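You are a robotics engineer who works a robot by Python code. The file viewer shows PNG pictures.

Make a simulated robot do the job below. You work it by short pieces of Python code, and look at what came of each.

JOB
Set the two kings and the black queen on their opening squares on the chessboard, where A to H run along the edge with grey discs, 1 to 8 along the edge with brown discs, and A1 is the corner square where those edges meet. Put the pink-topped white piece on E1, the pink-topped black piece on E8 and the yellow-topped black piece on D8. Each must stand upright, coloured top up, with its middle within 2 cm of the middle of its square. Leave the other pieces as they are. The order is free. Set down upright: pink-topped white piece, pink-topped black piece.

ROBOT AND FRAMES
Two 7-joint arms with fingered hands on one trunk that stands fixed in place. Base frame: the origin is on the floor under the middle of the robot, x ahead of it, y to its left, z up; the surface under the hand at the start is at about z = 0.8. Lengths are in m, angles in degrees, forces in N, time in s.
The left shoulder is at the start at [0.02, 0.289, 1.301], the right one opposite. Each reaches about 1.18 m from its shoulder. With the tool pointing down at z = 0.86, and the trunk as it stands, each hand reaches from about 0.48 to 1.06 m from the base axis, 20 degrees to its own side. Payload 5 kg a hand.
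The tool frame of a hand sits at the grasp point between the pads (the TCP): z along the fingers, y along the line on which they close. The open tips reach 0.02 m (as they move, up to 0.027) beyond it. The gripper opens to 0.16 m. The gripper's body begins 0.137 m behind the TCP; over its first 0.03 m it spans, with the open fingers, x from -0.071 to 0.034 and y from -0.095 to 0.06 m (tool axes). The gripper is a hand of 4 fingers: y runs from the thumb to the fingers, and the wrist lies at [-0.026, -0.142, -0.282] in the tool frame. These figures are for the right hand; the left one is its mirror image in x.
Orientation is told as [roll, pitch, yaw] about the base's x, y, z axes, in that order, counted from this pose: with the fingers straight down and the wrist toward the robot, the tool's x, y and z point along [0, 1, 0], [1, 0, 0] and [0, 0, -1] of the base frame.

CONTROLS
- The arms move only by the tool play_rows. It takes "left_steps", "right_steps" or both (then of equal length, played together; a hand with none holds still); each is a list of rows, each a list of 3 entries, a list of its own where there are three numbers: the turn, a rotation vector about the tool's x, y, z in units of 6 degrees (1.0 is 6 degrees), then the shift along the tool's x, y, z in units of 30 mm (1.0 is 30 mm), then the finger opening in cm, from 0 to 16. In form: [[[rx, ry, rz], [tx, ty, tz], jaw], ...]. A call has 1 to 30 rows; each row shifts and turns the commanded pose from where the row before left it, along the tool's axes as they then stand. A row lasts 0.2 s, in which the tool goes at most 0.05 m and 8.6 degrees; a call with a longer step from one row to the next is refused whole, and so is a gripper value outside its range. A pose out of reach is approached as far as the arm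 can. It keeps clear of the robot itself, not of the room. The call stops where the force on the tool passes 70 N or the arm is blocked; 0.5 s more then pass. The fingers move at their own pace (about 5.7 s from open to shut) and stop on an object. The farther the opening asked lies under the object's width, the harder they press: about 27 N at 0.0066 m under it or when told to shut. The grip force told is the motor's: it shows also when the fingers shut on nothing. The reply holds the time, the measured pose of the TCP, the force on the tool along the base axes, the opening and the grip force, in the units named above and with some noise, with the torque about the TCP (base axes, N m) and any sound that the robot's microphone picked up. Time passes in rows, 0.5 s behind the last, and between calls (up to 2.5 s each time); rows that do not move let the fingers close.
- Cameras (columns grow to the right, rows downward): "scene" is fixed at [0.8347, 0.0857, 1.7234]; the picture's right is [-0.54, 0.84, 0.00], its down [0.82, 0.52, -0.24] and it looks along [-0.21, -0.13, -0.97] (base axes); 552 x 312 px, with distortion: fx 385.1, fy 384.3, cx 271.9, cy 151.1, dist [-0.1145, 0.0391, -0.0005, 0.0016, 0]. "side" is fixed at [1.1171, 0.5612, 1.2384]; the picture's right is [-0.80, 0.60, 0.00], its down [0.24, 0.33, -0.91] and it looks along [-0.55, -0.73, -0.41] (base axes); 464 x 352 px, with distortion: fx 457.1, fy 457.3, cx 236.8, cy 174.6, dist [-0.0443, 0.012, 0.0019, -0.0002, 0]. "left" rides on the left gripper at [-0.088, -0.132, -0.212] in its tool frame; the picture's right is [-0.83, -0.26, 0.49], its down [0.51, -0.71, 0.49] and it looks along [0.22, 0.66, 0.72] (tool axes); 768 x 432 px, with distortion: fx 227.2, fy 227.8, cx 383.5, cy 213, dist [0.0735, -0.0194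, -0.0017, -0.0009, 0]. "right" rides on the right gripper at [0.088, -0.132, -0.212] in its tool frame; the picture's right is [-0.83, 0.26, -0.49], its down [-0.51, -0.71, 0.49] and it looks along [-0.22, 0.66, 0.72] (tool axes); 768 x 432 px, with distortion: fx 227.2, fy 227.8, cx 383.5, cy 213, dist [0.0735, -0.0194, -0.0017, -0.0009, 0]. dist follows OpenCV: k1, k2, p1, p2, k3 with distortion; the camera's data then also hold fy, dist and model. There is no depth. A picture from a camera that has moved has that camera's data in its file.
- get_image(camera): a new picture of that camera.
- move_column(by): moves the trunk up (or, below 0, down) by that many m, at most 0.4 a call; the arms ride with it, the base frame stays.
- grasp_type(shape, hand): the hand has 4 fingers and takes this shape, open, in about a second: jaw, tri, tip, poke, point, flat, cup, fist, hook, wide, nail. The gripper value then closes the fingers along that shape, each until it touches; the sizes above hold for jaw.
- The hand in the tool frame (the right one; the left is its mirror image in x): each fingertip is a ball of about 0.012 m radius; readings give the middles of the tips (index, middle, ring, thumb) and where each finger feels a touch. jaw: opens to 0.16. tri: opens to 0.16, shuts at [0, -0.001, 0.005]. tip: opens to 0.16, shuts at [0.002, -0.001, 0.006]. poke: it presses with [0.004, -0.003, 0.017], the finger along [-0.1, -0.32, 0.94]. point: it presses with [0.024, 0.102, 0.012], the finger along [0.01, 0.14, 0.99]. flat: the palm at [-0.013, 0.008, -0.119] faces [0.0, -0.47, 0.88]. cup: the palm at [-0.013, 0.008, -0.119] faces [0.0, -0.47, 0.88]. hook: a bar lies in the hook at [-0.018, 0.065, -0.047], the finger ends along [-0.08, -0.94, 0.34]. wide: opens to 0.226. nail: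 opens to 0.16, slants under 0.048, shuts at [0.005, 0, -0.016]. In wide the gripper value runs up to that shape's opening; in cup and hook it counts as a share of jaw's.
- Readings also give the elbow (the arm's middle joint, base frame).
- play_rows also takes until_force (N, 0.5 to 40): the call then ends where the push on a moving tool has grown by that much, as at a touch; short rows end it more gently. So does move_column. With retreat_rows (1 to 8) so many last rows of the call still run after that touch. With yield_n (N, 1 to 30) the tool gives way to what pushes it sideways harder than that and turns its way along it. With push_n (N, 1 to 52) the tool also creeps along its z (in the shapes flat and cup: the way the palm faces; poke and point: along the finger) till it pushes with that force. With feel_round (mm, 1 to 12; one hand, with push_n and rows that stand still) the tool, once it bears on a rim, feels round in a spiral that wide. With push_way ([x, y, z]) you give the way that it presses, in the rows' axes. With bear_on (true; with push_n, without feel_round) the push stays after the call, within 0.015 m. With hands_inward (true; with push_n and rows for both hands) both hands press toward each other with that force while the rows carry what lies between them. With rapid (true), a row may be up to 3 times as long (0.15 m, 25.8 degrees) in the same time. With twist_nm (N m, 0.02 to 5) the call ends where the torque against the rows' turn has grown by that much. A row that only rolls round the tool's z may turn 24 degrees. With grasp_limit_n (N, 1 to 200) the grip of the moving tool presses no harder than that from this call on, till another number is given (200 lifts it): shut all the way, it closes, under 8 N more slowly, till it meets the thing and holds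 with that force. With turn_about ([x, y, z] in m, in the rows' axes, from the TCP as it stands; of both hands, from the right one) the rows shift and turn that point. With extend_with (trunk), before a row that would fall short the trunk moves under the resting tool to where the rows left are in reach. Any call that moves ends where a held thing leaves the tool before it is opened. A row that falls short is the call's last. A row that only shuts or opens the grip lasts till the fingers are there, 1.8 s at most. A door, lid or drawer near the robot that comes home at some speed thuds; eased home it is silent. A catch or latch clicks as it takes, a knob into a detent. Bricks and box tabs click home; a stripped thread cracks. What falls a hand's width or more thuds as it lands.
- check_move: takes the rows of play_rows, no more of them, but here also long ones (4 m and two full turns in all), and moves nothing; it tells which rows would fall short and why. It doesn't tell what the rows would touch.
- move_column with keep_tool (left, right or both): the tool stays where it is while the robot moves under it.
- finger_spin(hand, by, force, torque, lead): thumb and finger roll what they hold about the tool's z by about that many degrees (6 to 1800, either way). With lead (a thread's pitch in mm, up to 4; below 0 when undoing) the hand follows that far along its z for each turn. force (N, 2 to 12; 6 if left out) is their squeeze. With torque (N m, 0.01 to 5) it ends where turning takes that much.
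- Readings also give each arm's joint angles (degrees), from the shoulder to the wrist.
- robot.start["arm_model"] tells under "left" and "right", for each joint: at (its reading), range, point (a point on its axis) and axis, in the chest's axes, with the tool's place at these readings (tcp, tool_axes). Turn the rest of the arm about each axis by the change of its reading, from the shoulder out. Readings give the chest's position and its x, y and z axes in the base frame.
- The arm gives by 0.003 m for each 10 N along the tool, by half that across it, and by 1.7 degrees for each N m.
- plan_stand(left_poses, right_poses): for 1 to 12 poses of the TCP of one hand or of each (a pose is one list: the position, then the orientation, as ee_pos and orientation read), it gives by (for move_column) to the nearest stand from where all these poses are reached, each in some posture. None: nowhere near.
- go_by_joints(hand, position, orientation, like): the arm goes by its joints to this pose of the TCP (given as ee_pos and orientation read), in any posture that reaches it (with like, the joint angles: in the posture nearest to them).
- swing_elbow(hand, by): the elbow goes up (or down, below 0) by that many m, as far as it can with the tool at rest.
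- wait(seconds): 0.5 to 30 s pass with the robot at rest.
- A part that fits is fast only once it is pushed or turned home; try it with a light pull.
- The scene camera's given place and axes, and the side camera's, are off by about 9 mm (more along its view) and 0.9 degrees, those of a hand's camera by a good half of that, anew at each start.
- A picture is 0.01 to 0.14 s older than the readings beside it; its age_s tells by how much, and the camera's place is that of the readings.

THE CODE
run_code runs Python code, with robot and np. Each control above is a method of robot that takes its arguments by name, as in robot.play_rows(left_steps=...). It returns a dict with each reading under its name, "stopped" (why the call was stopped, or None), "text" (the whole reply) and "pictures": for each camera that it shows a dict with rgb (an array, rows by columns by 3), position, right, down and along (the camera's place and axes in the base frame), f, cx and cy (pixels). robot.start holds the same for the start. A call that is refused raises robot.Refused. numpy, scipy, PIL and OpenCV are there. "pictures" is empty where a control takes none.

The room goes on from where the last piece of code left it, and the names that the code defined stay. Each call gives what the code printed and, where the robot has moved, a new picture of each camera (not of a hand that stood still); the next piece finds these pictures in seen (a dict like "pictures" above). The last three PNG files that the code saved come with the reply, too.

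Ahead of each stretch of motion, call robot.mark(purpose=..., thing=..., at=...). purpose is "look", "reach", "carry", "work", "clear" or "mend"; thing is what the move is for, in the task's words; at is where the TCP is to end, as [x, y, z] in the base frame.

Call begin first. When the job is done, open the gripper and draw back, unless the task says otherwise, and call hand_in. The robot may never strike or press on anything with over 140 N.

Request:
begin()

```text
The code runs in /workdir/runs/start0.
clock: 0.0
left_ee_pos: [0.6927, 0.3125, 1.0215]
left_orientation: [0.0, 0.1, 0.0]
left_ft_force: [0.8, 0.0, -0.1]
left_ft_torque: [0.01, -0.02, -0.01]
left_finger_gap: 0.1595
left_finger_force: 0.0
left_shape: jaw
left_fingertips: [[-0.0111, 0.091, 0.005], [0.0191, 0.0918, 0.0064], [0.0474, 0.0929, 0.0], [-0.0004, -0.0935, 0.0027]]
left_joint angles: [145.3, 5.8, -2.5, 114.8, -4.8, 7.0, -1.5]
left_elbow: [0.3022, 0.3366, 1.646]
right_ee_pos: [0.7814, -0.3035, 1.0058]
right_orientation: [0.0, 0.1, 0.1]
right_ft_force: [-0.7, -0.3, 0.0]
right_ft_torque: [0.03, 0.03, 0.0]
right_finger_gap: 0.1594
right_finger_force: 0.1
right_shape: jaw
right_fingertips: [[0.0116, 0.0917, 0.0042], [-0.0189, 0.0914, 0.0056], [-0.0481, 0.0924, -0.0004], [0.0002, -0.0933, 0.0034]]
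right_joint angles: [136.6, 4.7, -0.8, 99.3, -0.5, 0.1, -4.2]
right_elbow: [0.3499, -0.3244, 1.6009]
trunk travel left (down, up): [-0.303, 0.387]
chest position: [0.0117, -0.0005, 1.2998]
chest axes: [[1.0, -0.0002, -0.0081], [0.0002, 1.0, -0.0001], [0.0081, 0.0001, 1.0]]
at 0 s; pictures: scene, right, left, side
```

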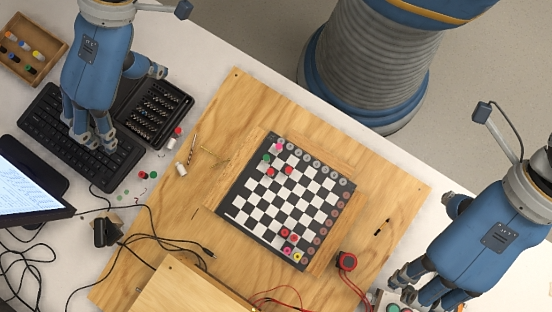

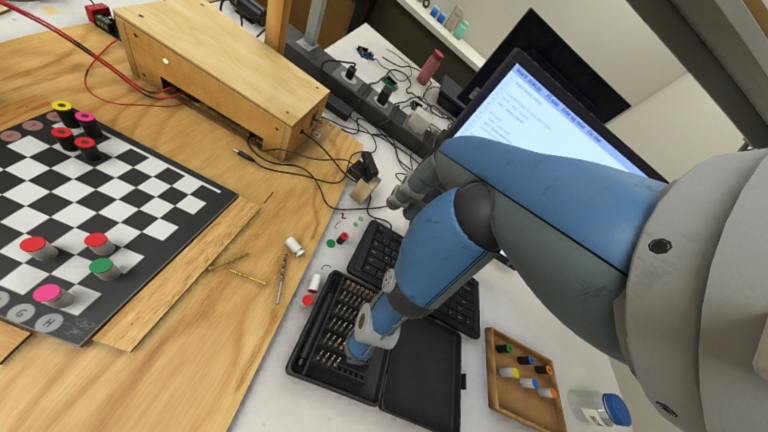

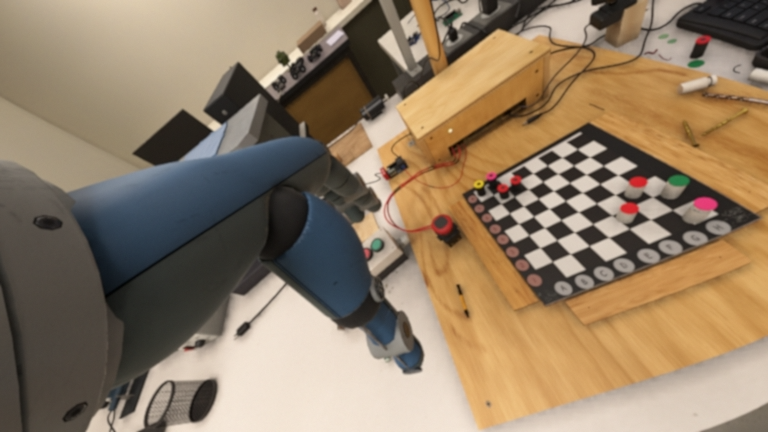

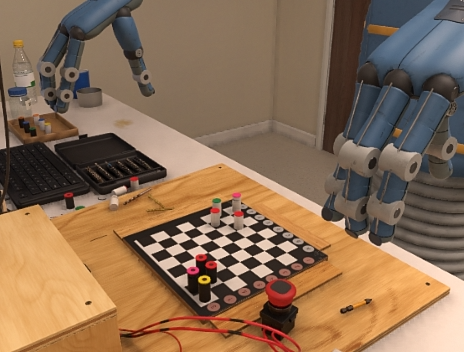

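```python
import cv2, json
from PIL import Image
S=robot.start
print(S.keys())
P=S['pictures']
for k,v in P.items():
    print(k,{a:(b if a!='rgb' else b.shape) for a,b in v.items()})
print(json.dumps(S['arm_model'],default=str))
def crop(img,box,s,name):
    x0,y0,x1,y1=box
    c=cv2.resize(np.ascontiguousarray(img[y0:y1,x0:x1]),None,fx=s,fy=s,interpolation=cv2.INTER_CUBIC)
    Image.fromarray(c).save(name)
crop(P['scene']['rgb'],(200,120,370,280),6,'a.png')
crop(P['side']['rgb'],(110,180,340,330),5,'b.png')
crop(P['right']['rgb'],(0,80,260,360),4,'c.png')
```

```text
dict_keys(['stopped', 'text', 'clock', 'left_ee_pos', 'left_orientation', 'left_ft_force', 'left_ft_torque', 'left_finger_gap', 'left_finger_force', 'left_shape', 'left_fingertips', 'left_joint angles', 'left_elbow', 'right_ee_pos', 'right_orientation', 'right_ft_force', 'right_ft_torque', 'right_finger_gap', 'right_finger_force', 'right_shape', 'right_fingertips', 'right_joint angles', 'right_elbow', 'trunk travel left (down, up)', 'chest position', 'chest axes', 'pictures', 'arm_model'])
scene {'position': array([0.8347, 0.0857, 1.7234]), 'right': array([-0.5391,  0.8423,  0.    ]), 'down': array([ 0.8168,  0.5227, -0.2442]), 'along': array([-0.2057, -0.1316, -0.9697]), 'f': 385.1, 'cx': 271.9, 'cy': 151.1, 'fy': 384.3, 'dist': array([-0.1145,  0.0391, -0.0005,  0.0016,  0.    ]), 'model': 'radial', 'age_s': 0.092, 'rgb': (312, 552, 3)}
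right {'position': array([ 0.6488, -0.2148,  1.2205]), 'right': array([ 0.2592, -0.8345,  0.4863]), 'down': array([-0.71  , -0.506 , -0.4897]), 'along': array([ 0.6547, -0.2183, -0.7237]), 'f': 227.2, 'cx': 383.5, 'cy': 213.0, 'fy': 227.8, 'dist': array([ 0.0735, -0.0194, -0.0017, -0.0009,  0.    ]), 'model': 'radial', 'age_s': 0.094, 'rgb': (432, 768, 3)}
left {'position': array([0.5618, 0.2226, 1.2318]), 'right': array([-0.259 , -0.8341, -0.487 ]), 'down': array([-0.7096,  0.5064, -0.4898]), 'along': array([ 0.6552,  0.2187, -0.723 ]), 'f': 227.2, 'cx': 383.5, 'cy': 213.0, 'fy': 227.8, 'dist': array([ 0.0735, -0.0194, -0.0017, -0.0009,  0.    ]), 'model': 'radial', 'age_s': 0.115, 'rgb': (432, 768, 3)}
side {'position': array([1.1171, 0.5612, 1.2384]), 'right': array([-0.7996,  0.6005,  0.    ]), 'down': array([ 0.244 ,  0.325 , -0.9137]), 'along': array([-0.5486, -0.7306, -0.4064]), 'f': 457.1, 'cx': 236.8, 'cy': 174.6, 'fy': 457.3, 'dist': array([-0.0443,  0.012 ,  0.0019, -0.0002,  0.    ]), 'model': 'radial', 'age_s': 0.106, 'rgb': (352, 464, 3)}
{"left": {"at": [145.28, 5.83, -2.48, 114.78, -4.83, 7.02, -1.52], "range": [[-66.0, 170.0], [-23.0, 147.0], [-147.0, 147.0], [2.0, 144.0], [-164.0, 164.0], [-115.0, 115.0], [-172.0, 172.0]], "point": [[0.0094, 0.2081, 0.001], [0.0094, 0.2889, 0.0011], [0.0845, 0.3026, 0.1114], [0.2884, 0.3359, 0.3492], [0.3857, 0.3392, 0.2534], [0.5296, 0.3383, 0.0124], [0.5633, 0.3383, -0.031]], "axis": [[0.0, -1.0, -0.0001], [-0.8265, -0.0001, 0.5629], [-0.56, -0.1016, -0.8222], [-0.093, 0.9939, -0.0594], [-0.5127, 0.0034, 0.8586], [0.0208, -0.9997, 0.0164], [-0.6137, 0.0002, 0.7895]], "slides": [false, false, false, false, false, false, false], "tcp": [0.6762, 0.3118, -0.2674], "tool_axes": [[0.0002, 1.0, -0.0001], [0.9999, -0.0002, 0.015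], [0.015, -0.0001, -0.9999]]}, "right": {"at": [136.62, 4.68, -0.76, 99.3, -0.5, 0.12, -4.23], "range": [[-66.0, 170.0], [-23.0, 147.0], [-147.0, 147.0], [2.0, 144.0], [-164.0, 164.0], [-115.0, 115.0], [-172.0, 172.0]], "point": [[0.0094, -0.2084, 0.001], [0.0094, -0.2892, 0.001], [0.1005, -0.3001, 0.0989], [0.3382, -0.3262, 0.3038], [0.4464, -0.329, 0.2205], [0.6183, -0.3289, -0.0014], [0.652, -0.3289, -0.0449]], "axis": [[0.0, -1.0, -0.0001], [0.7324, 0.0001, -0.6809], [0.6786, -0.0816, 0.7299], [0.0653, 0.9966, 0.0508], [0.6123, 0.0002, -0.7907], [-0.0584, -0.9973, -0.0455], [0.6139, 0.0001, -0.7894]], "slides": [false, false, false, false, false, false, false], "tcp": [0.765, -0.3025, -0.2812], "tool_axes": [[0.0001, 1.0, 0.0001], [0.9999, -0.0001, 0.0152], [0.0152, 0.0001, -0.9999]]}}
at 0 s; pictures: a.png, b.png, c.png
```

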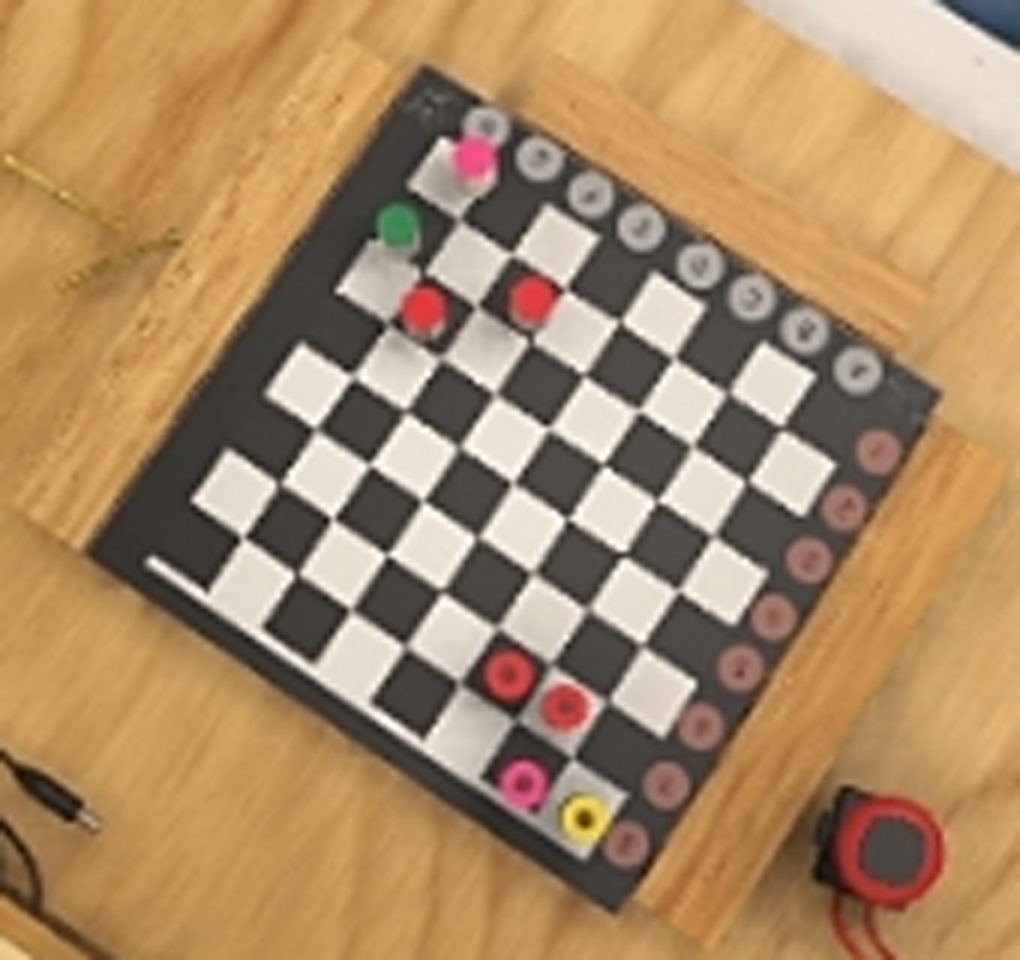

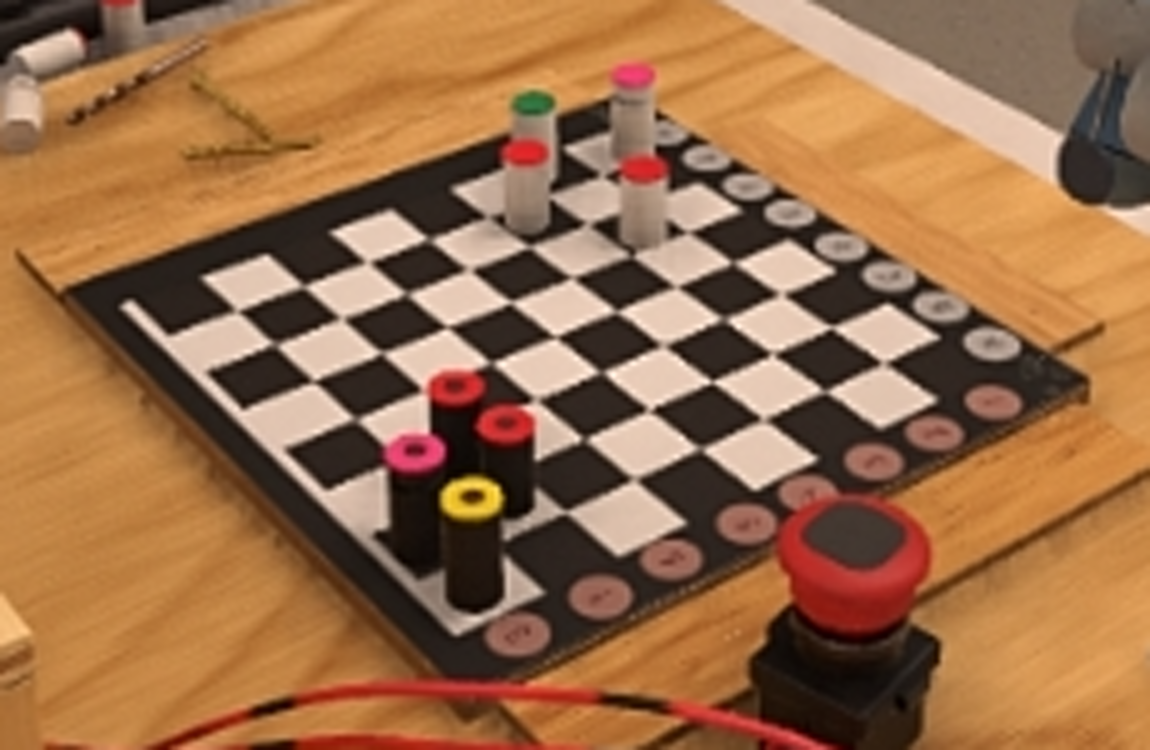

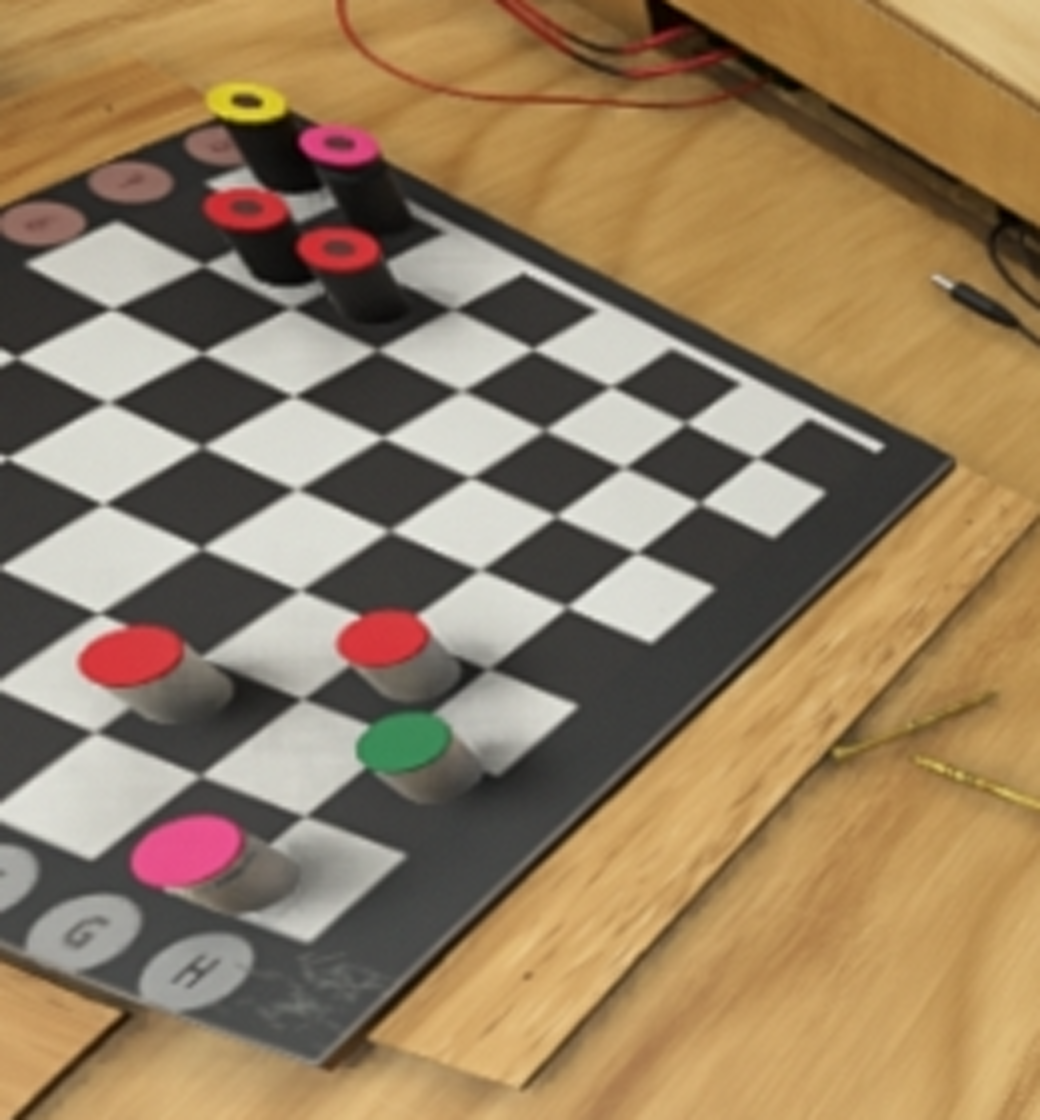

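```python
r=robot.get_image(camera='scene'); print(r.keys(), r['pictures'].keys())
def avg(cam,n=6):
    ps=[robot.get_image(camera=cam)['pictures'][cam] for i in range(n)]
    d=dict(ps[0]); d['rgb']=np.mean([p['rgb'].astype(float) for p in ps],0).round().astype(np.uint8)
    for k in ['position','right','down','along']:
        d[k]=np.mean([p[k] for p in ps],0)
    return d
A0={c:avg(c) for c in ['scene','side','left','right']}
for c in A0: print(c,A0[c]['position'],A0[c]['along'])
crop(A0['left']['rgb'],(450,110,768,320),4,'a.png')
crop(A0['scene']['rgb'],(0,0,552,312),2.5,'b.png')
crop(A0['side']['rgb'],(0,0,464,352),2.5,'c.png')
print(r['text'])
```

```text
dict_keys(['stopped', 'text', 'taken', 'pictures']) dict_keys(['scene'])
scene [0.8347 0.0857 1.7234] [-0.2057 -0.1316 -0.9697]
side [1.1171 0.5612 1.2384] [-0.5486 -0.7306 -0.4064]
left [0.5618 0.2226 1.2318] [ 0.6552  0.2187 -0.723 ]
right [ 0.6488 -0.2148  1.2205] [ 0.6547 -0.2183 -0.7237]
taken
at 0 s; pictures: a.png, b.png, c.png
```

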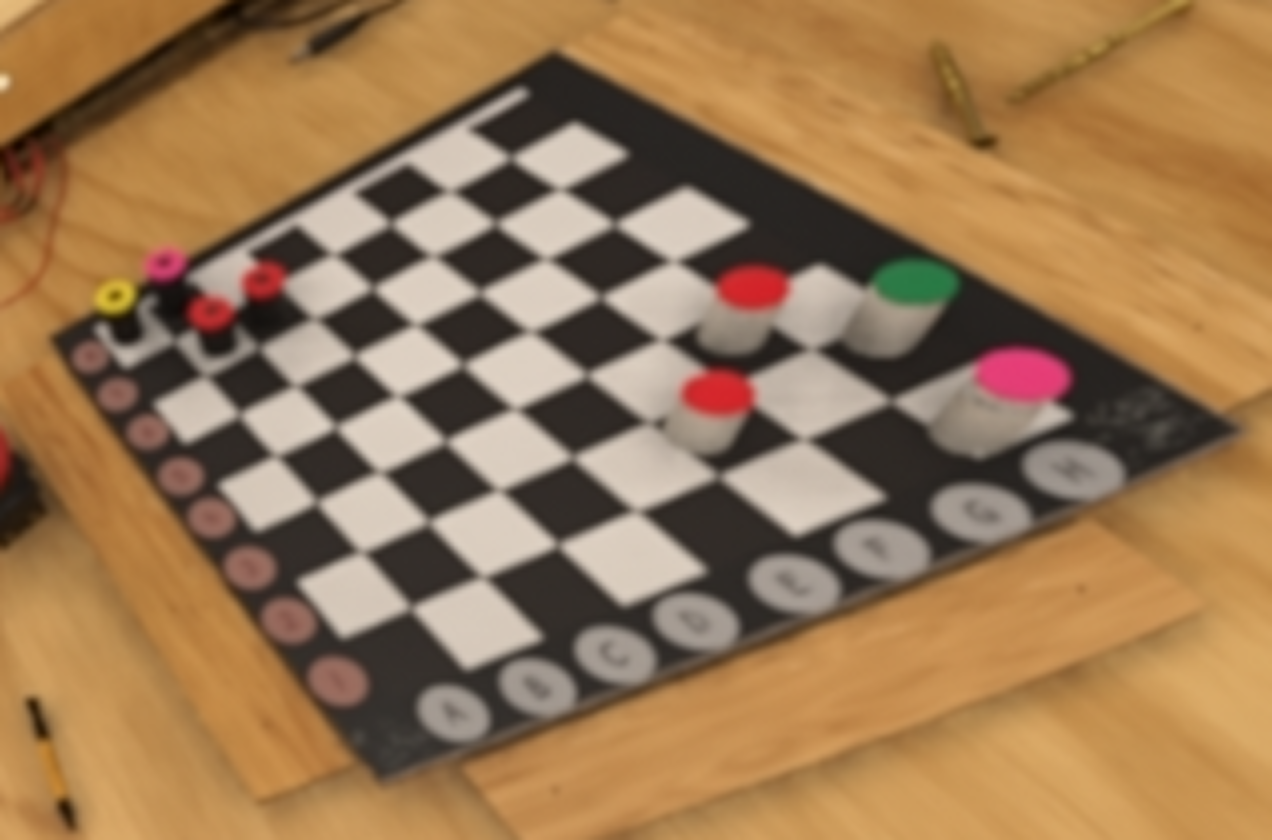

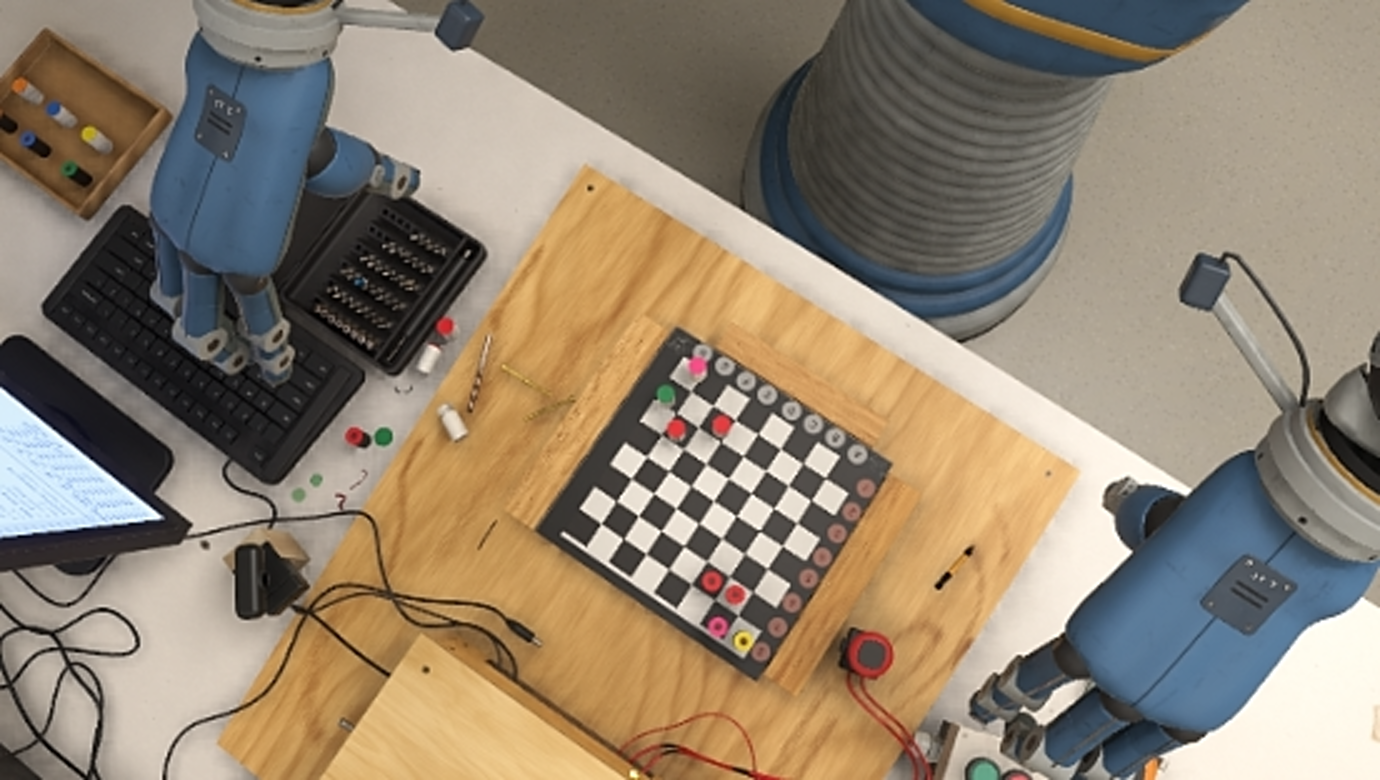

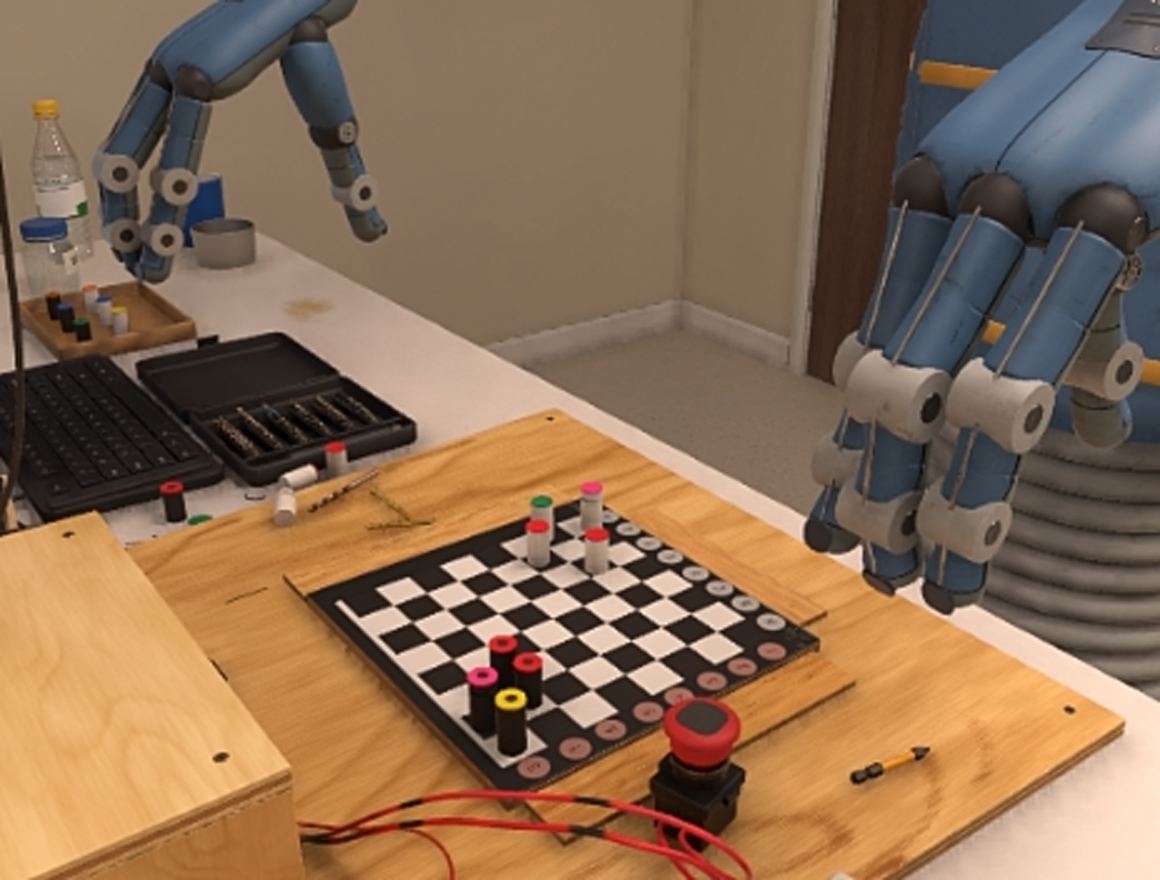

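```python
from scipy.spatial.transform import Rotation as Rot
from scipy.optimize import least_squares
def KD(c): return np.array([[c['f'],0,c['cx']],[0,c['fy'],c['cy']],[0,0,1.]]),np.array(c['dist'],float)
def Rc(c):
    M=np.array([c['right'],c['down'],c['along']],float); u,s,vt=np.linalg.svd(M); return u@vt
def proj(c,X,d=None):
    X=np.atleast_2d(X).astype(float); R=Rc(c); Y=(X-c['position'])@R.T
    if d is not None: Y=Rot.from_rotvec(d[:3]).apply(Y-d[3:])
    K,D=KD(c)
    return cv2.projectPoints(Y.reshape(-1,1,3),np.zeros(3),np.zeros(3),K,D)[0].reshape(-1,2)
def und(c,p):
    K,D=KD(c); return cv2.undistortPointsIter(np.array(p,float).reshape(-1,1,2),K,D,None,None,(3,50,1e-9)).reshape(-1,2)
def ray(c,p,d=None):
    n=np.append(und(c,[p])[0],1); o=np.zeros(3)
    if d is not None: n=Rot.from_rotvec(d[:3]).inv().apply(n); o=d[3:]
    R=Rc(c); return c['position']+o@R, n@R/np.linalg.norm(n)
def onz(c,p,z,d=None):
    o,n=ray(c,p,d); return o+n*(z-o[2])/n[2]
def unz(p,org,s): return (np.array(p,float)+.5)/s-.5+np.array(org)
seeds={'scene':((200,120),6,{(8,1):(408,185),(7,1):(461,218),(1,0):(815,376),(1,1):(785,425),(1,7):(575,765),(8,7):(192,497),(7,7):(243,535)}),
'side':((110,180),5,{(1,0):(940,335),(1,1):(885,365),(1,6):(570,515),(0,6):(620,555),(7,7):(243,308),(8,7):(202,277),(8,4):(395,210)}),
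'right':((0,80),4,{(8,0):(310,940),(8,1):(405,856),(8,7):(825,492),(7,7):(760,457),(0,5):(28,265),(1,6):(205,267)}),
'left':((450,110),4,{(1,0):(468,670),(1,1):(412,608),(7,1):(892,402),(8,7):(577,122),(7,7):(512,158),(0,6):(155,405),(0,5):(187,445)})}
def refine(c,uvs,pp,win=3,maxd=1.5):
    g=cv2.cvtColor(c['rgb'],cv2.COLOR_RGB2GRAY).astype(np.float32)
    s=4; G=cv2.resize(g,None,fx=s,fy=s,interpolation=cv2.INTER_CUBIC)
    out=[]
    for uv,p in zip(uvs,pp):
        if not(6<p[0]<g.shape[1]-7 and 6<p[1]<g.shape[0]-7): continue
        q=((p+.5)*s-.5).astype(np.float32).reshape(1,1,2)
        q=cv2.cornerSubPix(G,q.copy(),(int(win*s),)*2,(-1,-1),(3,50,1e-3)).reshape(2)
        q=(q+.5)/s-.5
        if 1e-4<np.linalg.norm(q-p)<maxd: out.append((uv,q))
    return out
UV=np.array([(u,v) for u in range(1,8) for v in range(1,8)],float)
obs={}
for k,(org,s,dd) in seeds.items():
    c=A0[k]; uv=np.array(list(dd.keys()),float); px=np.array([unz(p,org,s) for p in dd.values()])
    H,_=cv2.findHomography(uv,und(c,px))
    n=cv2.perspectiveTransform(UV.reshape(-1,1,2),H).reshape(-1,2)
    K,D=KD(c); pp=cv2.projectPoints(np.c_[n,np.ones(len(n))].reshape(-1,1,3),np.zeros(3),np.zeros(3),K,D)[0].reshape(-1,2)
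    o=refine(c,UV,pp)
    uv=np.array([a for a,b in o]); px=np.array([b for a,b in o])
    H,m=cv2.findHomography(uv,und(c,px)*c['f'],cv2.RANSAC,0.35); m=m.ravel()>0
    obs[k]=(uv[m],px[m]); print(k,len(o),m.sum())
tops={'scene':((200,120),6,dict(wk=(474,158),wg=(398,226),wr1=(423,309),wr2=(531,299),br1=(508,675),br2=(564,707),bk=(523,783),bq=(584,818))),
'side':((110,180),5,dict(wk=(633,75),wg=(533,103),wr1=(526,151),wr2=(644,168),br1=(457,386),br2=(506,423),bk=(415,451),bq=(472,497))),
'right':((0,80),4,dict(wk=(187,851),wg=(404,741),wr1=(383,638),wr2=(131,656),br1=(338,247),br2=(246,208),bk=(339,144),bq=(246,101))),
'left':((450,110),4,dict(wk=(1023,374),wg=(916,282),wr1=(753,287),wr2=(718,393),br1=(264,279),br2=(211,312),bk=(166,264),bq=(115,296)))}
names=list(tops['scene'][2].keys())
cams=list(A0)
def B(b,uv,h=0):
    uv=np.atleast_2d(uv).astype(float); x0,y0,z0,th,sq=b
    ev=np.array([np.cos(th),np.sin(th),0]); eu=np.array([np.sin(th),-np.cos(th),0])
    return np.array([x0,y0,z0+h])+sq*((uv[:,:1]-4)*eu+(uv[:,1:]-4)*ev)
def prior(k):
    f=1 if k in('scene','side') else .55
    return f*np.array([np.radians(.55)]*3+[.005,.005,.009])
def res(x):
    b=x[:5]; out=[]; T=x[29:].reshape(-1,3)
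    for i,k in enumerate(cams):
        d=x[5+6*i:11+6*i]
        out+= [((proj(A0[k],B(b,obs[k][0]),d)-obs[k][1])/.2).ravel(), d/prior(k)]
        org,s,dd=tops[k]
        out+=[((proj(A0[k],T,d)-np.array([unz(dd[n],org,s) for n in names]))/.4).ravel()]
    return np.concatenate(out)
T0=[onz(A0['scene'],unz(tops['scene'][2][n],(200,120),6),.85) for n in names]
x0=np.r_[.72,.05,.82,0,.027,np.zeros(24),np.ravel(T0)]
sol=least_squares(res,x0,loss='soft_l1',x_scale='jac'); x=sol.x
cov=np.linalg.inv(sol.jac.T@sol.jac); sd=np.sqrt(np.diag(cov))
np.set_printoptions(precision=4,suppress=True,linewidth=150)
print(x[:5],sd[:5],np.degrees(x[3]),np.sqrt(np.mean(sol.fun**2)))
b=x[:5]; DC={k:x[5+6*i:11+6*i] for i,k in enumerate(cams)}
for k in cams: print(k,np.degrees(DC[k][:3]),DC[k][3:])
TP=dict(zip(names,x[29:].reshape(-1,3)))
def toUV(b,p):
    x0,y0,z0,th,sq=b; ev=np.array([np.cos(th),np.sin(th)]); eu=np.array([np.sin(th),-np.cos(th)]); q=np.array(p[:2])-[x0,y0]
    return np.array([q@eu/sq+4,q@ev/sq+4])
for n in names: print(n,TP[n],toUV(b,TP[n]),TP[n][2]-b[2])
print('E1',B(b,(4.5,.5)),'E8',B(b,(4.5,7.5)),'D8',B(b,(3.5,7.5)))
```

```text
scene 49 49
side 45 40
right 26 25
left 46 45
[ 0.7538  0.0499  0.8197 -0.0006  0.0253] [0.0028 0.002  0.004  0.0038 0.0002] -0.033438555892443864 0.48039374368300497
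scene [1.1723 1.0388 0.7725] [-0.003   0.003   0.0005]
side [ 0.8144 -0.6794  0.1877] [ 0.0007 -0.0014 -0.0042]
left [-0.0213  0.2429  0.2964] [-0.     -0.0008  0.001 ]
right [ 0.1911  0.0284 -0.255 ] [-0.0009  0.0014 -0.0035]
wk [ 0.6601 -0.0311  0.8541] [7.1994 0.3007] 0.03437602452584165
wg [ 0.6982 -0.0413  0.85  ] [7.6037 1.805 ] 0.030283269084079967
wr1 [ 0.7198 -0.0154  0.8483] [6.5778 2.656 ] 0.02856932942246293
wr2 [0.6932 0.018  0.8479] [5.2587 1.608 ] 0.02817162022532138
br1 [0.8175 0.0884 0.8486] [2.4771 6.5128] 0.02887839025066996
br2 [0.8158 0.1125 0.8482] [1.5239 6.4452] 0.028498538847189225
bk [0.8477 0.1145 0.854 ] [1.4439 7.7069] 0.034297551092851486
bq [0.8461 0.1403 0.8534] [0.4251 7.6413] 0.03366445928134021
E1 [[0.6652 0.0373 0.8197]] E8 [[0.8424 0.0372 0.8197]] D8 [[0.8424 0.0625 0.8197]]
at 0 s; pictures: none, as the robot has not moved
```

```python
def tri(views):
    M=np.zeros((3,3)); v=np.zeros(3); rs=[]
    for c,p,d in views:
        o,n=ray(c,p,d); Q=np.eye(3)-np.outer(n,n); M+=Q; v+=Q@o; rs.append((o,Q))
    X=np.linalg.solve(M,v); return X,[round(float(np.linalg.norm(Q@(X-o))),4) for o,Q in rs]
def V(k,p): return (A0[k],p,DC[k])
print('button',tri([V('scene',unz((890,850),(200,120),6)),V('side',unz((853,533),(110,180),5))]))
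print('box screw',tri([V('scene',unz((426,669),(0,0),2.5)),V('side',unz((68,535),(0,0),2.5))]))
zb=tri([V('scene',unz((426,669),(0,0),2.5)),V('side',unz((68,535),(0,0),2.5))])[0][2]
print('box corners',onz(A0['side'],unz((289,768),(0,0),2.5),zb,DC['side']),onz(A0['side'],unz((97,512),(0,0),2.5),zb,DC['side']))
for p in [(660,725),(720,714),(750,740),(670,748)]: print('wire',onz(A0['scene'],unz(p,(0,0),2.5),.83,DC['scene']))
def overlay(c,d,box,s,name,pieces,rad=.0085,extra=[]):
    x0,y0,x1,y1=box
    im=cv2.resize(np.ascontiguousarray(c['rgb'][y0:y1,x0:x1]),None,fx=s,fy=s,interpolation=cv2.INTER_CUBIC)
    f=lambda X:((proj(c,X,d)-[x0,y0]+.5)*s-.5)
    t=np.linspace(0,2*np.pi,24,endpoint=False)
    for p in pieces:
        for z in (p[2],b[2]):
            q=f(np.c_[p[0]+rad*np.cos(t),p[1]+rad*np.sin(t),np.full(24,z)])
            for a in q: cv2.circle(im,tuple(int(round(v)) for v in a),1,(0,255,255),-1)
    for p in extra:
        a=f(p)[0]; cv2.drawMarker(im,tuple(int(round(v)) for v in a),(0,255,0),cv2.MARKER_CROSS,12,1)
    Image.fromarray(im).save(name)
overlay(A0['right'],DC['right'],(0,80,160,330),5,'a.png',TP.values())
overlay(A0['side'],DC['side'],(160,180,280,320),8,'b.png',TP.values())
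crop(A0['right']['rgb'],(0,0,384,216),3.5,'c.png')
```

```text
button (array([0.7954, 0.2357, 0.8777]), [0.0001, 0.0001])
box screw (array([ 1.0106, -0.0668,  0.9158]), [0.0004, 0.0004])
box corners [0.9902 0.1921 0.9158] [ 0.9894 -0.0855  0.9158]
wire [0.9493 0.1205 0.83  ]
wire [0.9116 0.1597 0.83  ]
wire [0.9158 0.1943 0.83  ]
wire [0.9609 0.139  0.83  ]
at 0 s; pictures: a.png, b.png, c.png
```

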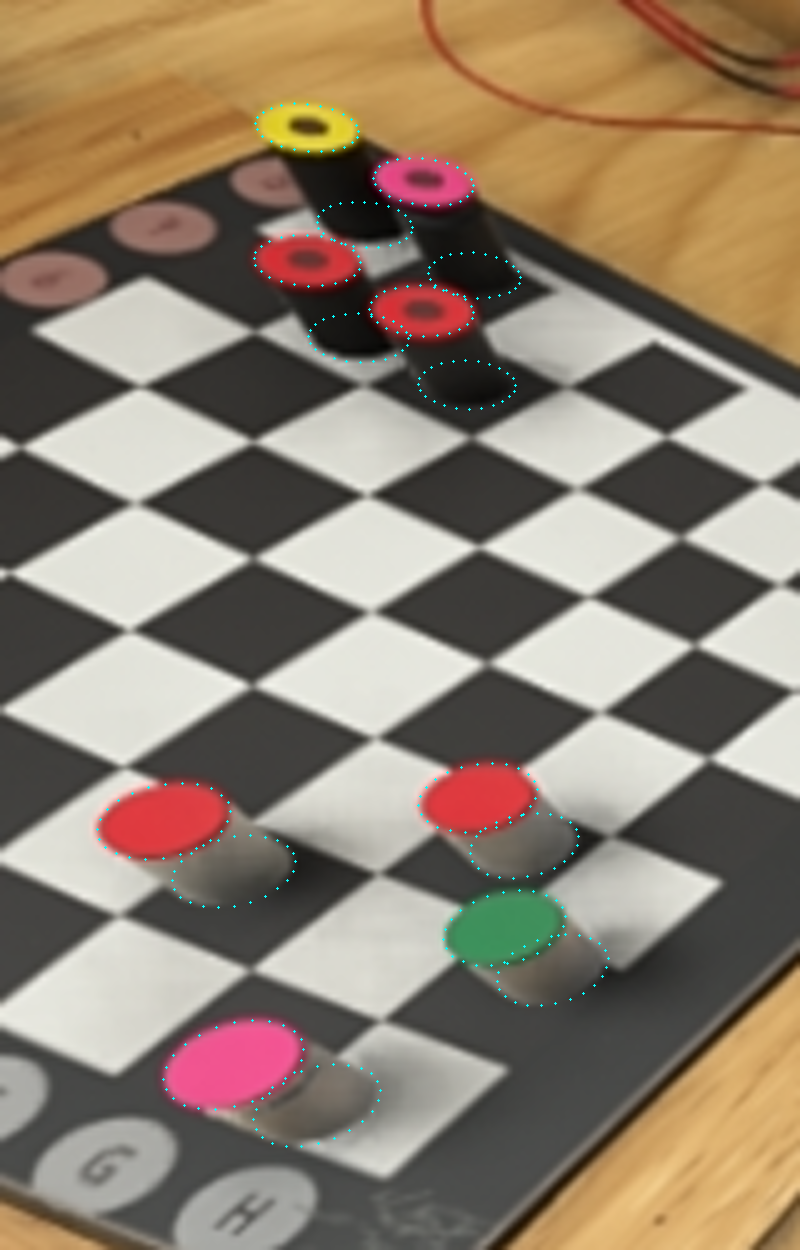

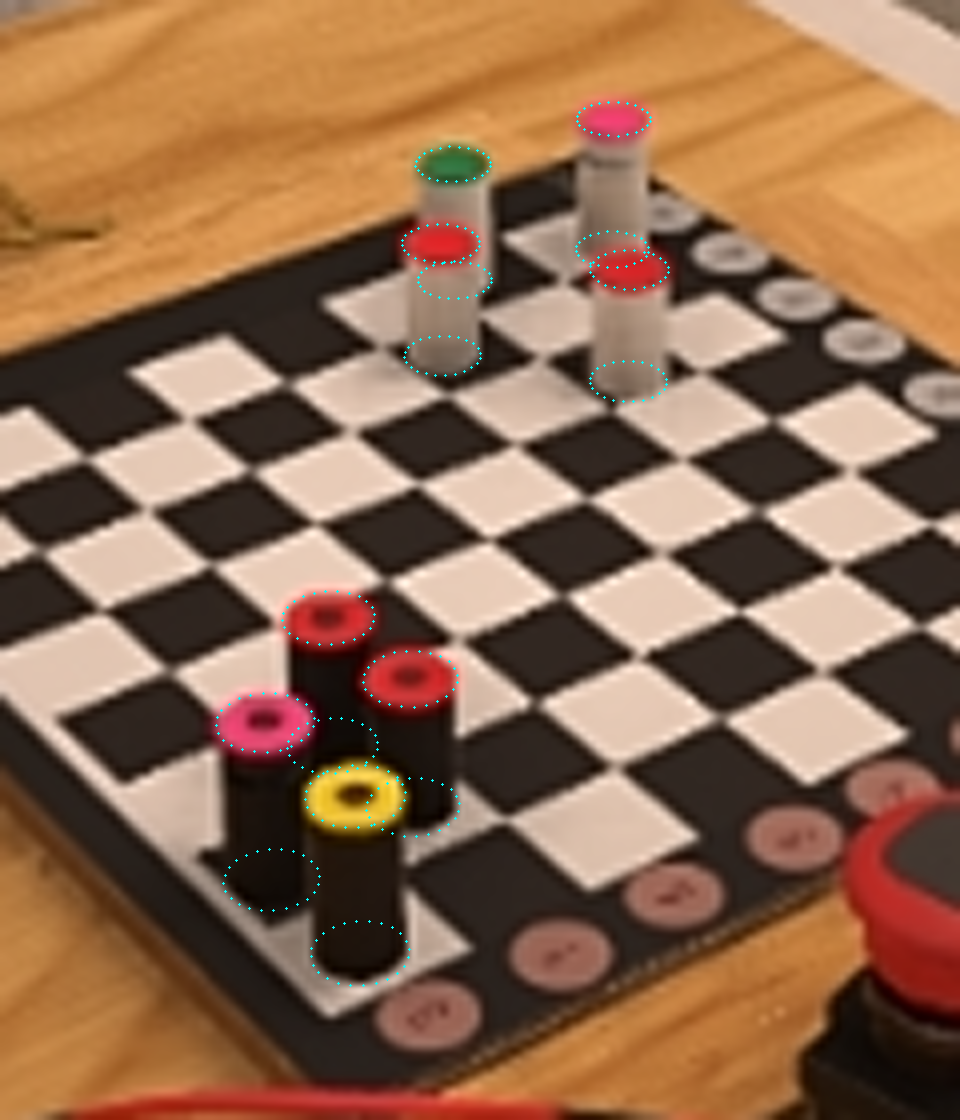

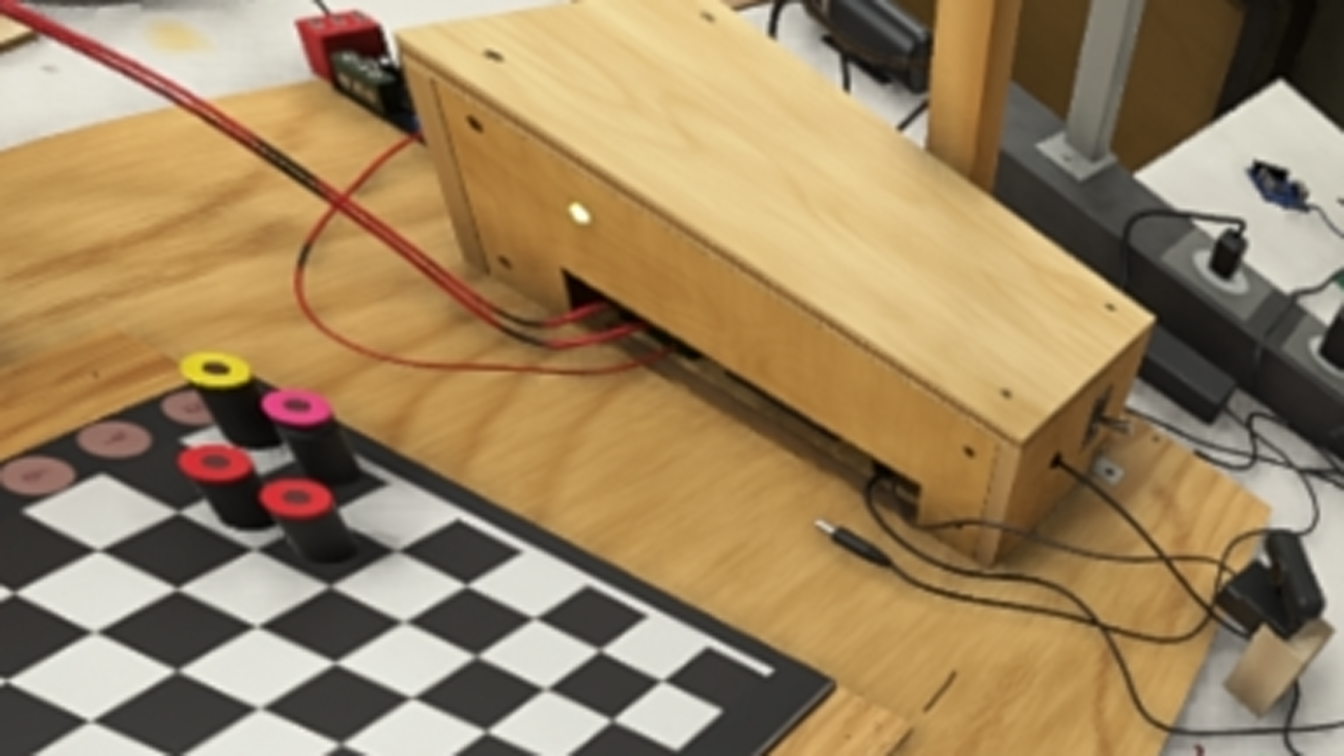

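```python
R0=np.array([[0,1,0],[1,0,0],[0,0,-1.]]).T
def RT(o): return Rot.from_euler('xyz',o,degrees=True).as_matrix()@R0
cmd={h:(np.array(S[h+'_ee_pos']),RT(S[h+'_orientation'])) for h in('left','right')}
def rows_from(h,poses):
    p,R=cmd[h]; rows=[]
    for q,Q,j in poses:
        rv=Rot.from_matrix(R.T@Q).as_rotvec(degrees=True)/6; t=R.T@(q-p)/.03
        rows.append([rv.tolist(),t.tolist(),float(j)]); p,R=q,Q
    return rows
def ease(n):
    t=np.arange(1,n+1)/n; return t*t*(3-2*t)
def bez(h,ctrl,yaw,n,jaw,r0=0.,r1=1.):
    p,R=cmd[h]; C=np.array([p]+[np.array(c,float) for c in ctrl]); m=len(C)-1
    from math import comb
    t=np.linspace(0,1,400)[:,None]; X=sum(comb(m,i)*t**i*(1-t)**(m-i)*C[i] for i in range(m+1))
    L=np.r_[0,np.cumsum(np.linalg.norm(np.diff(X,axis=0),axis=1))]; L/=max(L[-1],1e-9)
    rv=Rot.from_matrix(RT([0,0,yaw])@R.T).as_rotvec(); out=[]
    for s in ease(n):
        a=np.clip((s-r0)/(r1-r0),0,1)
        out.append((np.array([np.interp(s,L,X[:,k]) for k in range(3)]),Rot.from_rotvec(rv*a).as_matrix()@R,jaw))
    return out
def lim(rows): return max(np.linalg.norm(r[0])*6 for r in rows),max(np.linalg.norm(r[1])*.03 for r in rows)
def play(d,**kw):
    r=robot.play_rows(**{h+'_steps':rows_from(h,p) for h,p in d.items()},**kw)
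    for h,p in d.items():
        cmd[h]=(p[-1][0],p[-1][1]) if not r['stopped'] else (np.array(r[h+'_ee_pos']),p[-1][1])
        print(h,'aim',p[-1][0])
    print(r['text']); return r
hov=np.r_[TP['wk'][:2],.90]
robot.mark(purpose='reach',thing='pink-topped white piece',at=[float(hov[0]),float(hov[1]),.849])
r=robot.grasp_type(shape='tip',hand='right'); print(r['text'])
ps=bez('right',[[hov[0],hov[1],1.0],hov],40,23,3.6)
print(lim(rows_from('right',ps)),robot.check_move(right_steps=rows_from('right',ps))['text'])
for p,y in [(TP['bq'],-15),(TP['bk'],-60),(TP['bk'],100)]:
    for h in('left','right'):
        print(h,y,robot.check_move(**{h+'_steps':rows_from(h,[(np.r_[p[:2],.848],RT([0,0,y]),3)])})['text'])
```

```text
clock: 0.9
left_ee_pos: [0.6931, 0.3121, 1.0209]
left_orientation: [0.0, 0.1, 0.0]
left_ft_force: [0.0, -0.1, 0.7]
left_ft_torque: [0.01, -0.02, -0.02]
left_finger_gap: 0.1595
left_finger_force: 0.0
left_shape: jaw
left_fingertips: [[-0.0111, 0.091, 0.005], [0.0191, 0.0918, 0.0064], [0.0474, 0.0929, 0.0], [-0.0004, -0.0935, 0.0027]]
left_joint angles: [145.3, 5.9, -2.5, 114.7, -4.9, 6.9, -1.5]
left_elbow: [0.3021, 0.336, 1.6477]
right_ee_pos: [0.7815, -0.303, 1.0064]
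right_orientation: [-0.1, 0.1, 0.0]
right_ft_force: [-1.5, 0.3, -0.2]
right_ft_torque: [-0.02, 0.0, -0.04]
right_finger_gap: 0.1601
right_finger_force: 0.0
right_shape: tip
right_fingertips: [[0.0015, 0.0927, 0.0033], [-0.0155, -0.005, -0.0675], [-0.0445, -0.0108, -0.084], [0.0002, -0.0933, 0.0034]]
right_joint angles: [136.7, 4.5, -0.8, 99.3, -0.4, 0.0, -4.1]
right_elbow: [0.3506, -0.3256, 1.5997]
trunk travel left (down, up): [-0.303, 0.387]
chest position: [0.0112, -0.0004, 1.2998]
chest axes: [[1.0, 0.0, -0.008], [0.0, 1.0, -0.0001], [0.008, 0.0001, 1.0]]
(np.float64(2.600542066613726), np.float64(0.02220648873552083)) every row is in reach
right fingertips at the last pose, as now bent (base frame): [[0.729, 0.03, 0.898], [0.666, -0.045, 0.969], [0.68, -0.071, 0.986], [0.588, -0.089, 0.898]]
left -15 every row is in reach
left fingertips at the last pose, as now bent (base frame): [[0.93, 0.105, 0.844], [0.939, 0.134, 0.843], [0.947, 0.162, 0.849], [0.755, 0.164, 0.846]]
right -15 every row is in reach
right fingertips at the last pose, as now bent (base frame): [[0.935, 0.118, 0.846], [0.837, 0.127, 0.917], [0.823, 0.101, 0.934], [0.756, 0.166, 0.847]]
left -60 every row is in reach
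left fingertips at the last pose, as now bent (base frame): [[0.883, 0.03, 0.844], [0.909, 0.044, 0.843], [0.935, 0.057, 0.849], [0.8, 0.194, 0.846]]
right -60 right hand would fall short: row 1 (row 1: joint 2 at its end (1 is at the shoulder); short by 0.052 m and 7.0 degrees; no clear posture reaches the last pose from here; it does with the tool turned by [29.0, -8.0, 0.0] degrees about the base axes; with extend_with the robot looks for a place from which the rows are in reach)
right fingertips at the last pose, as now bent (base frame): [[0.894, 0.036, 0.846], [0.831, 0.112, 0.917], [0.803, 0.103, 0.934], [0.801, 0.196, 0.847]]
left 100 left hand would fall short: row 1 (row 1: the arm is stretched; short by 0.024 m and 8.0 degrees; no clear posture reaches the last pose from here; it does with the tool turned by [5.0, -30.0, 0.0] degrees about the base axes; with extend_with the robot looks for a place from which the rows are in reach)
left fingertips at the last pose, as now bent (base frame): [[0.842, 0.205, 0.844], [0.812, 0.201, 0.843], [0.783, 0.197, 0.849], [0.863, 0.022, 0.846]]
right 100 right hand would fall short: row 1 (row 1: the arm is stretched; short by 0.071 m and 15.0 degrees; no clear posture reaches the last pose from here; it does with the tool turned by [5.0, -30.0, 0.0] degrees about the base axes; with extend_with the robot looks for a place from which the rows are in reach)
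right fingertips at the last pose, as now bent (base frame): [[0.831, 0.206, 0.846], [0.864, 0.113, 0.917], [0.893, 0.112, 0.934], [0.863, 0.024, 0.847]]
at 1 s; pictures: scene, side
```

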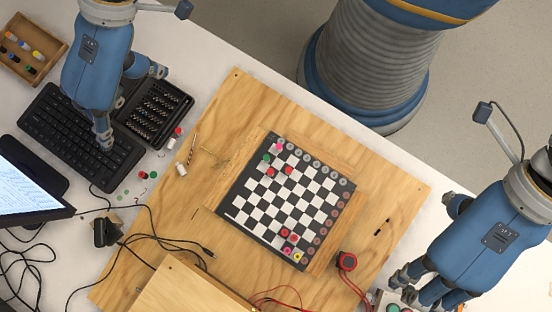

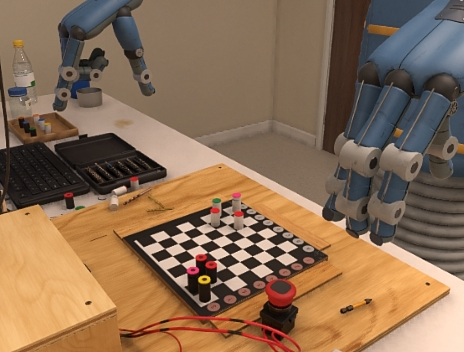

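```python
r=play({'right':ps})
A1={c:avg(c,4) for c in ['scene','side','right','left']}
r1=r
def tipsW(r,h): return np.array(r[h+'_ee_pos'])+np.array(r[h+'_fingertips'])@RT(r[h+'_orientation']).T
print(tipsW(r,'right'))
def view(c,d,ctr,half,s,name,balls=[],pieces=[]):
    q=proj(c,ctr,d)[0]; H,W=c['rgb'].shape[:2]
    x0=int(max(0,q[0]-half)); y0=int(max(0,q[1]-half)); x1=int(min(W,q[0]+half)); y1=int(min(H,q[1]+half))
    overlay(c,d,(x0,y0,x1,y1),s,name,pieces,rad=.0082)
    im=np.array(Image.open(name)); t=np.linspace(0,2*np.pi,30,endpoint=False)[:,None]
    for p in balls:
        n=p-c['position']; n/=np.linalg.norm(n); e1=np.cross(n,[0,0,1]); e1/=np.linalg.norm(e1); e2=np.cross(n,e1)
        for a in (proj(c,np.r_[[p],p+.012*(np.cos(t)*e1+np.sin(t)*e2)],d)-[x0,y0]+.5)*s-.5: cv2.circle(im,tuple(int(round(v)) for v in a),1,(0,255,0),-1)
    Image.fromarray(im).save(name); print(name,(x0,y0),s)
tw=tipsW(r,'right')[[0,3]]; ctr=np.r_[hov[:2],.87]
view(A1['right'],DC['right'],ctr,60,8,'a.png',tw,TP.values())
view(A1['side'],DC['side'],ctr,60,8,'b.png',tw,TP.values())
view(A1['left'],DC['left'],ctr,60,8,'c.png',tw,TP.values())
```

```text
right aim [ 0.6601 -0.0311  0.9   ]
clock: 6.6
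left_ee_pos: [0.6929, 0.3125, 1.0199]
left_orientation: [-0.1, 0.1, 0.0]
left_ft_force: [-1.0, 0.6, 0.3]
left_ft_torque: [-0.01, 0.0, 0.0]
left_finger_gap: 0.1595
left_finger_force: 0.0
left_shape: jaw
left_fingertips: [[-0.0111, 0.091, 0.005], [0.0191, 0.0918, 0.0064], [0.0474, 0.0929, 0.0], [-0.0004, -0.0935, 0.0027]]
left_joint angles: [145.3, 5.8, -2.5, 114.6, -4.8, 6.8, -1.5]
left_elbow: [0.3027, 0.3382, 1.6482]
right_ee_pos: [0.6582, -0.029, 0.9013]
right_orientation: [-0.3, 0.2, 39.8]
right_ft_force: [-0.4, 0.5, 0.6]
right_ft_torque: [0.03, -0.07, 0.04]
right_finger_gap: 0.0363
right_finger_force: 0.0
right_shape: tip
right_fingertips: [[0.0028, 0.0304, 0.0066], [-0.0173, -0.0053, -0.0729], [-0.0447, -0.0108, -0.0866], [0.0003, -0.0313, 0.0038]]
right_joint angles: [127.2, 0.0, 19.7, 107.0, -15.2, 11.2, -16.6]
right_elbow: [0.3938, -0.2767, 1.5487]
right joints allow a turn about the tool's z of: [30.0, -180.0]
trunk travel left (down, up): [-0.303, 0.387]
chest position: [0.01, 0.0009, 1.3003]
chest axes: [[1.0, 0.0, -0.0078], [0.0, 1.0, -0.0012], [0.0078, 0.0012, 1.0]]
[[ 0.6798 -0.0074  0.8946]
 [ 0.6652 -0.0452  0.9743]
 [ 0.6785 -0.0697  0.9882]
 [ 0.634  -0.0488  0.8976]]
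a.png (317, 207) 8
b.png (176, 126) 8
c.png (651, 135) 8
at 7 s; pictures: scene, right, side, a.png, b.png, c.png
```

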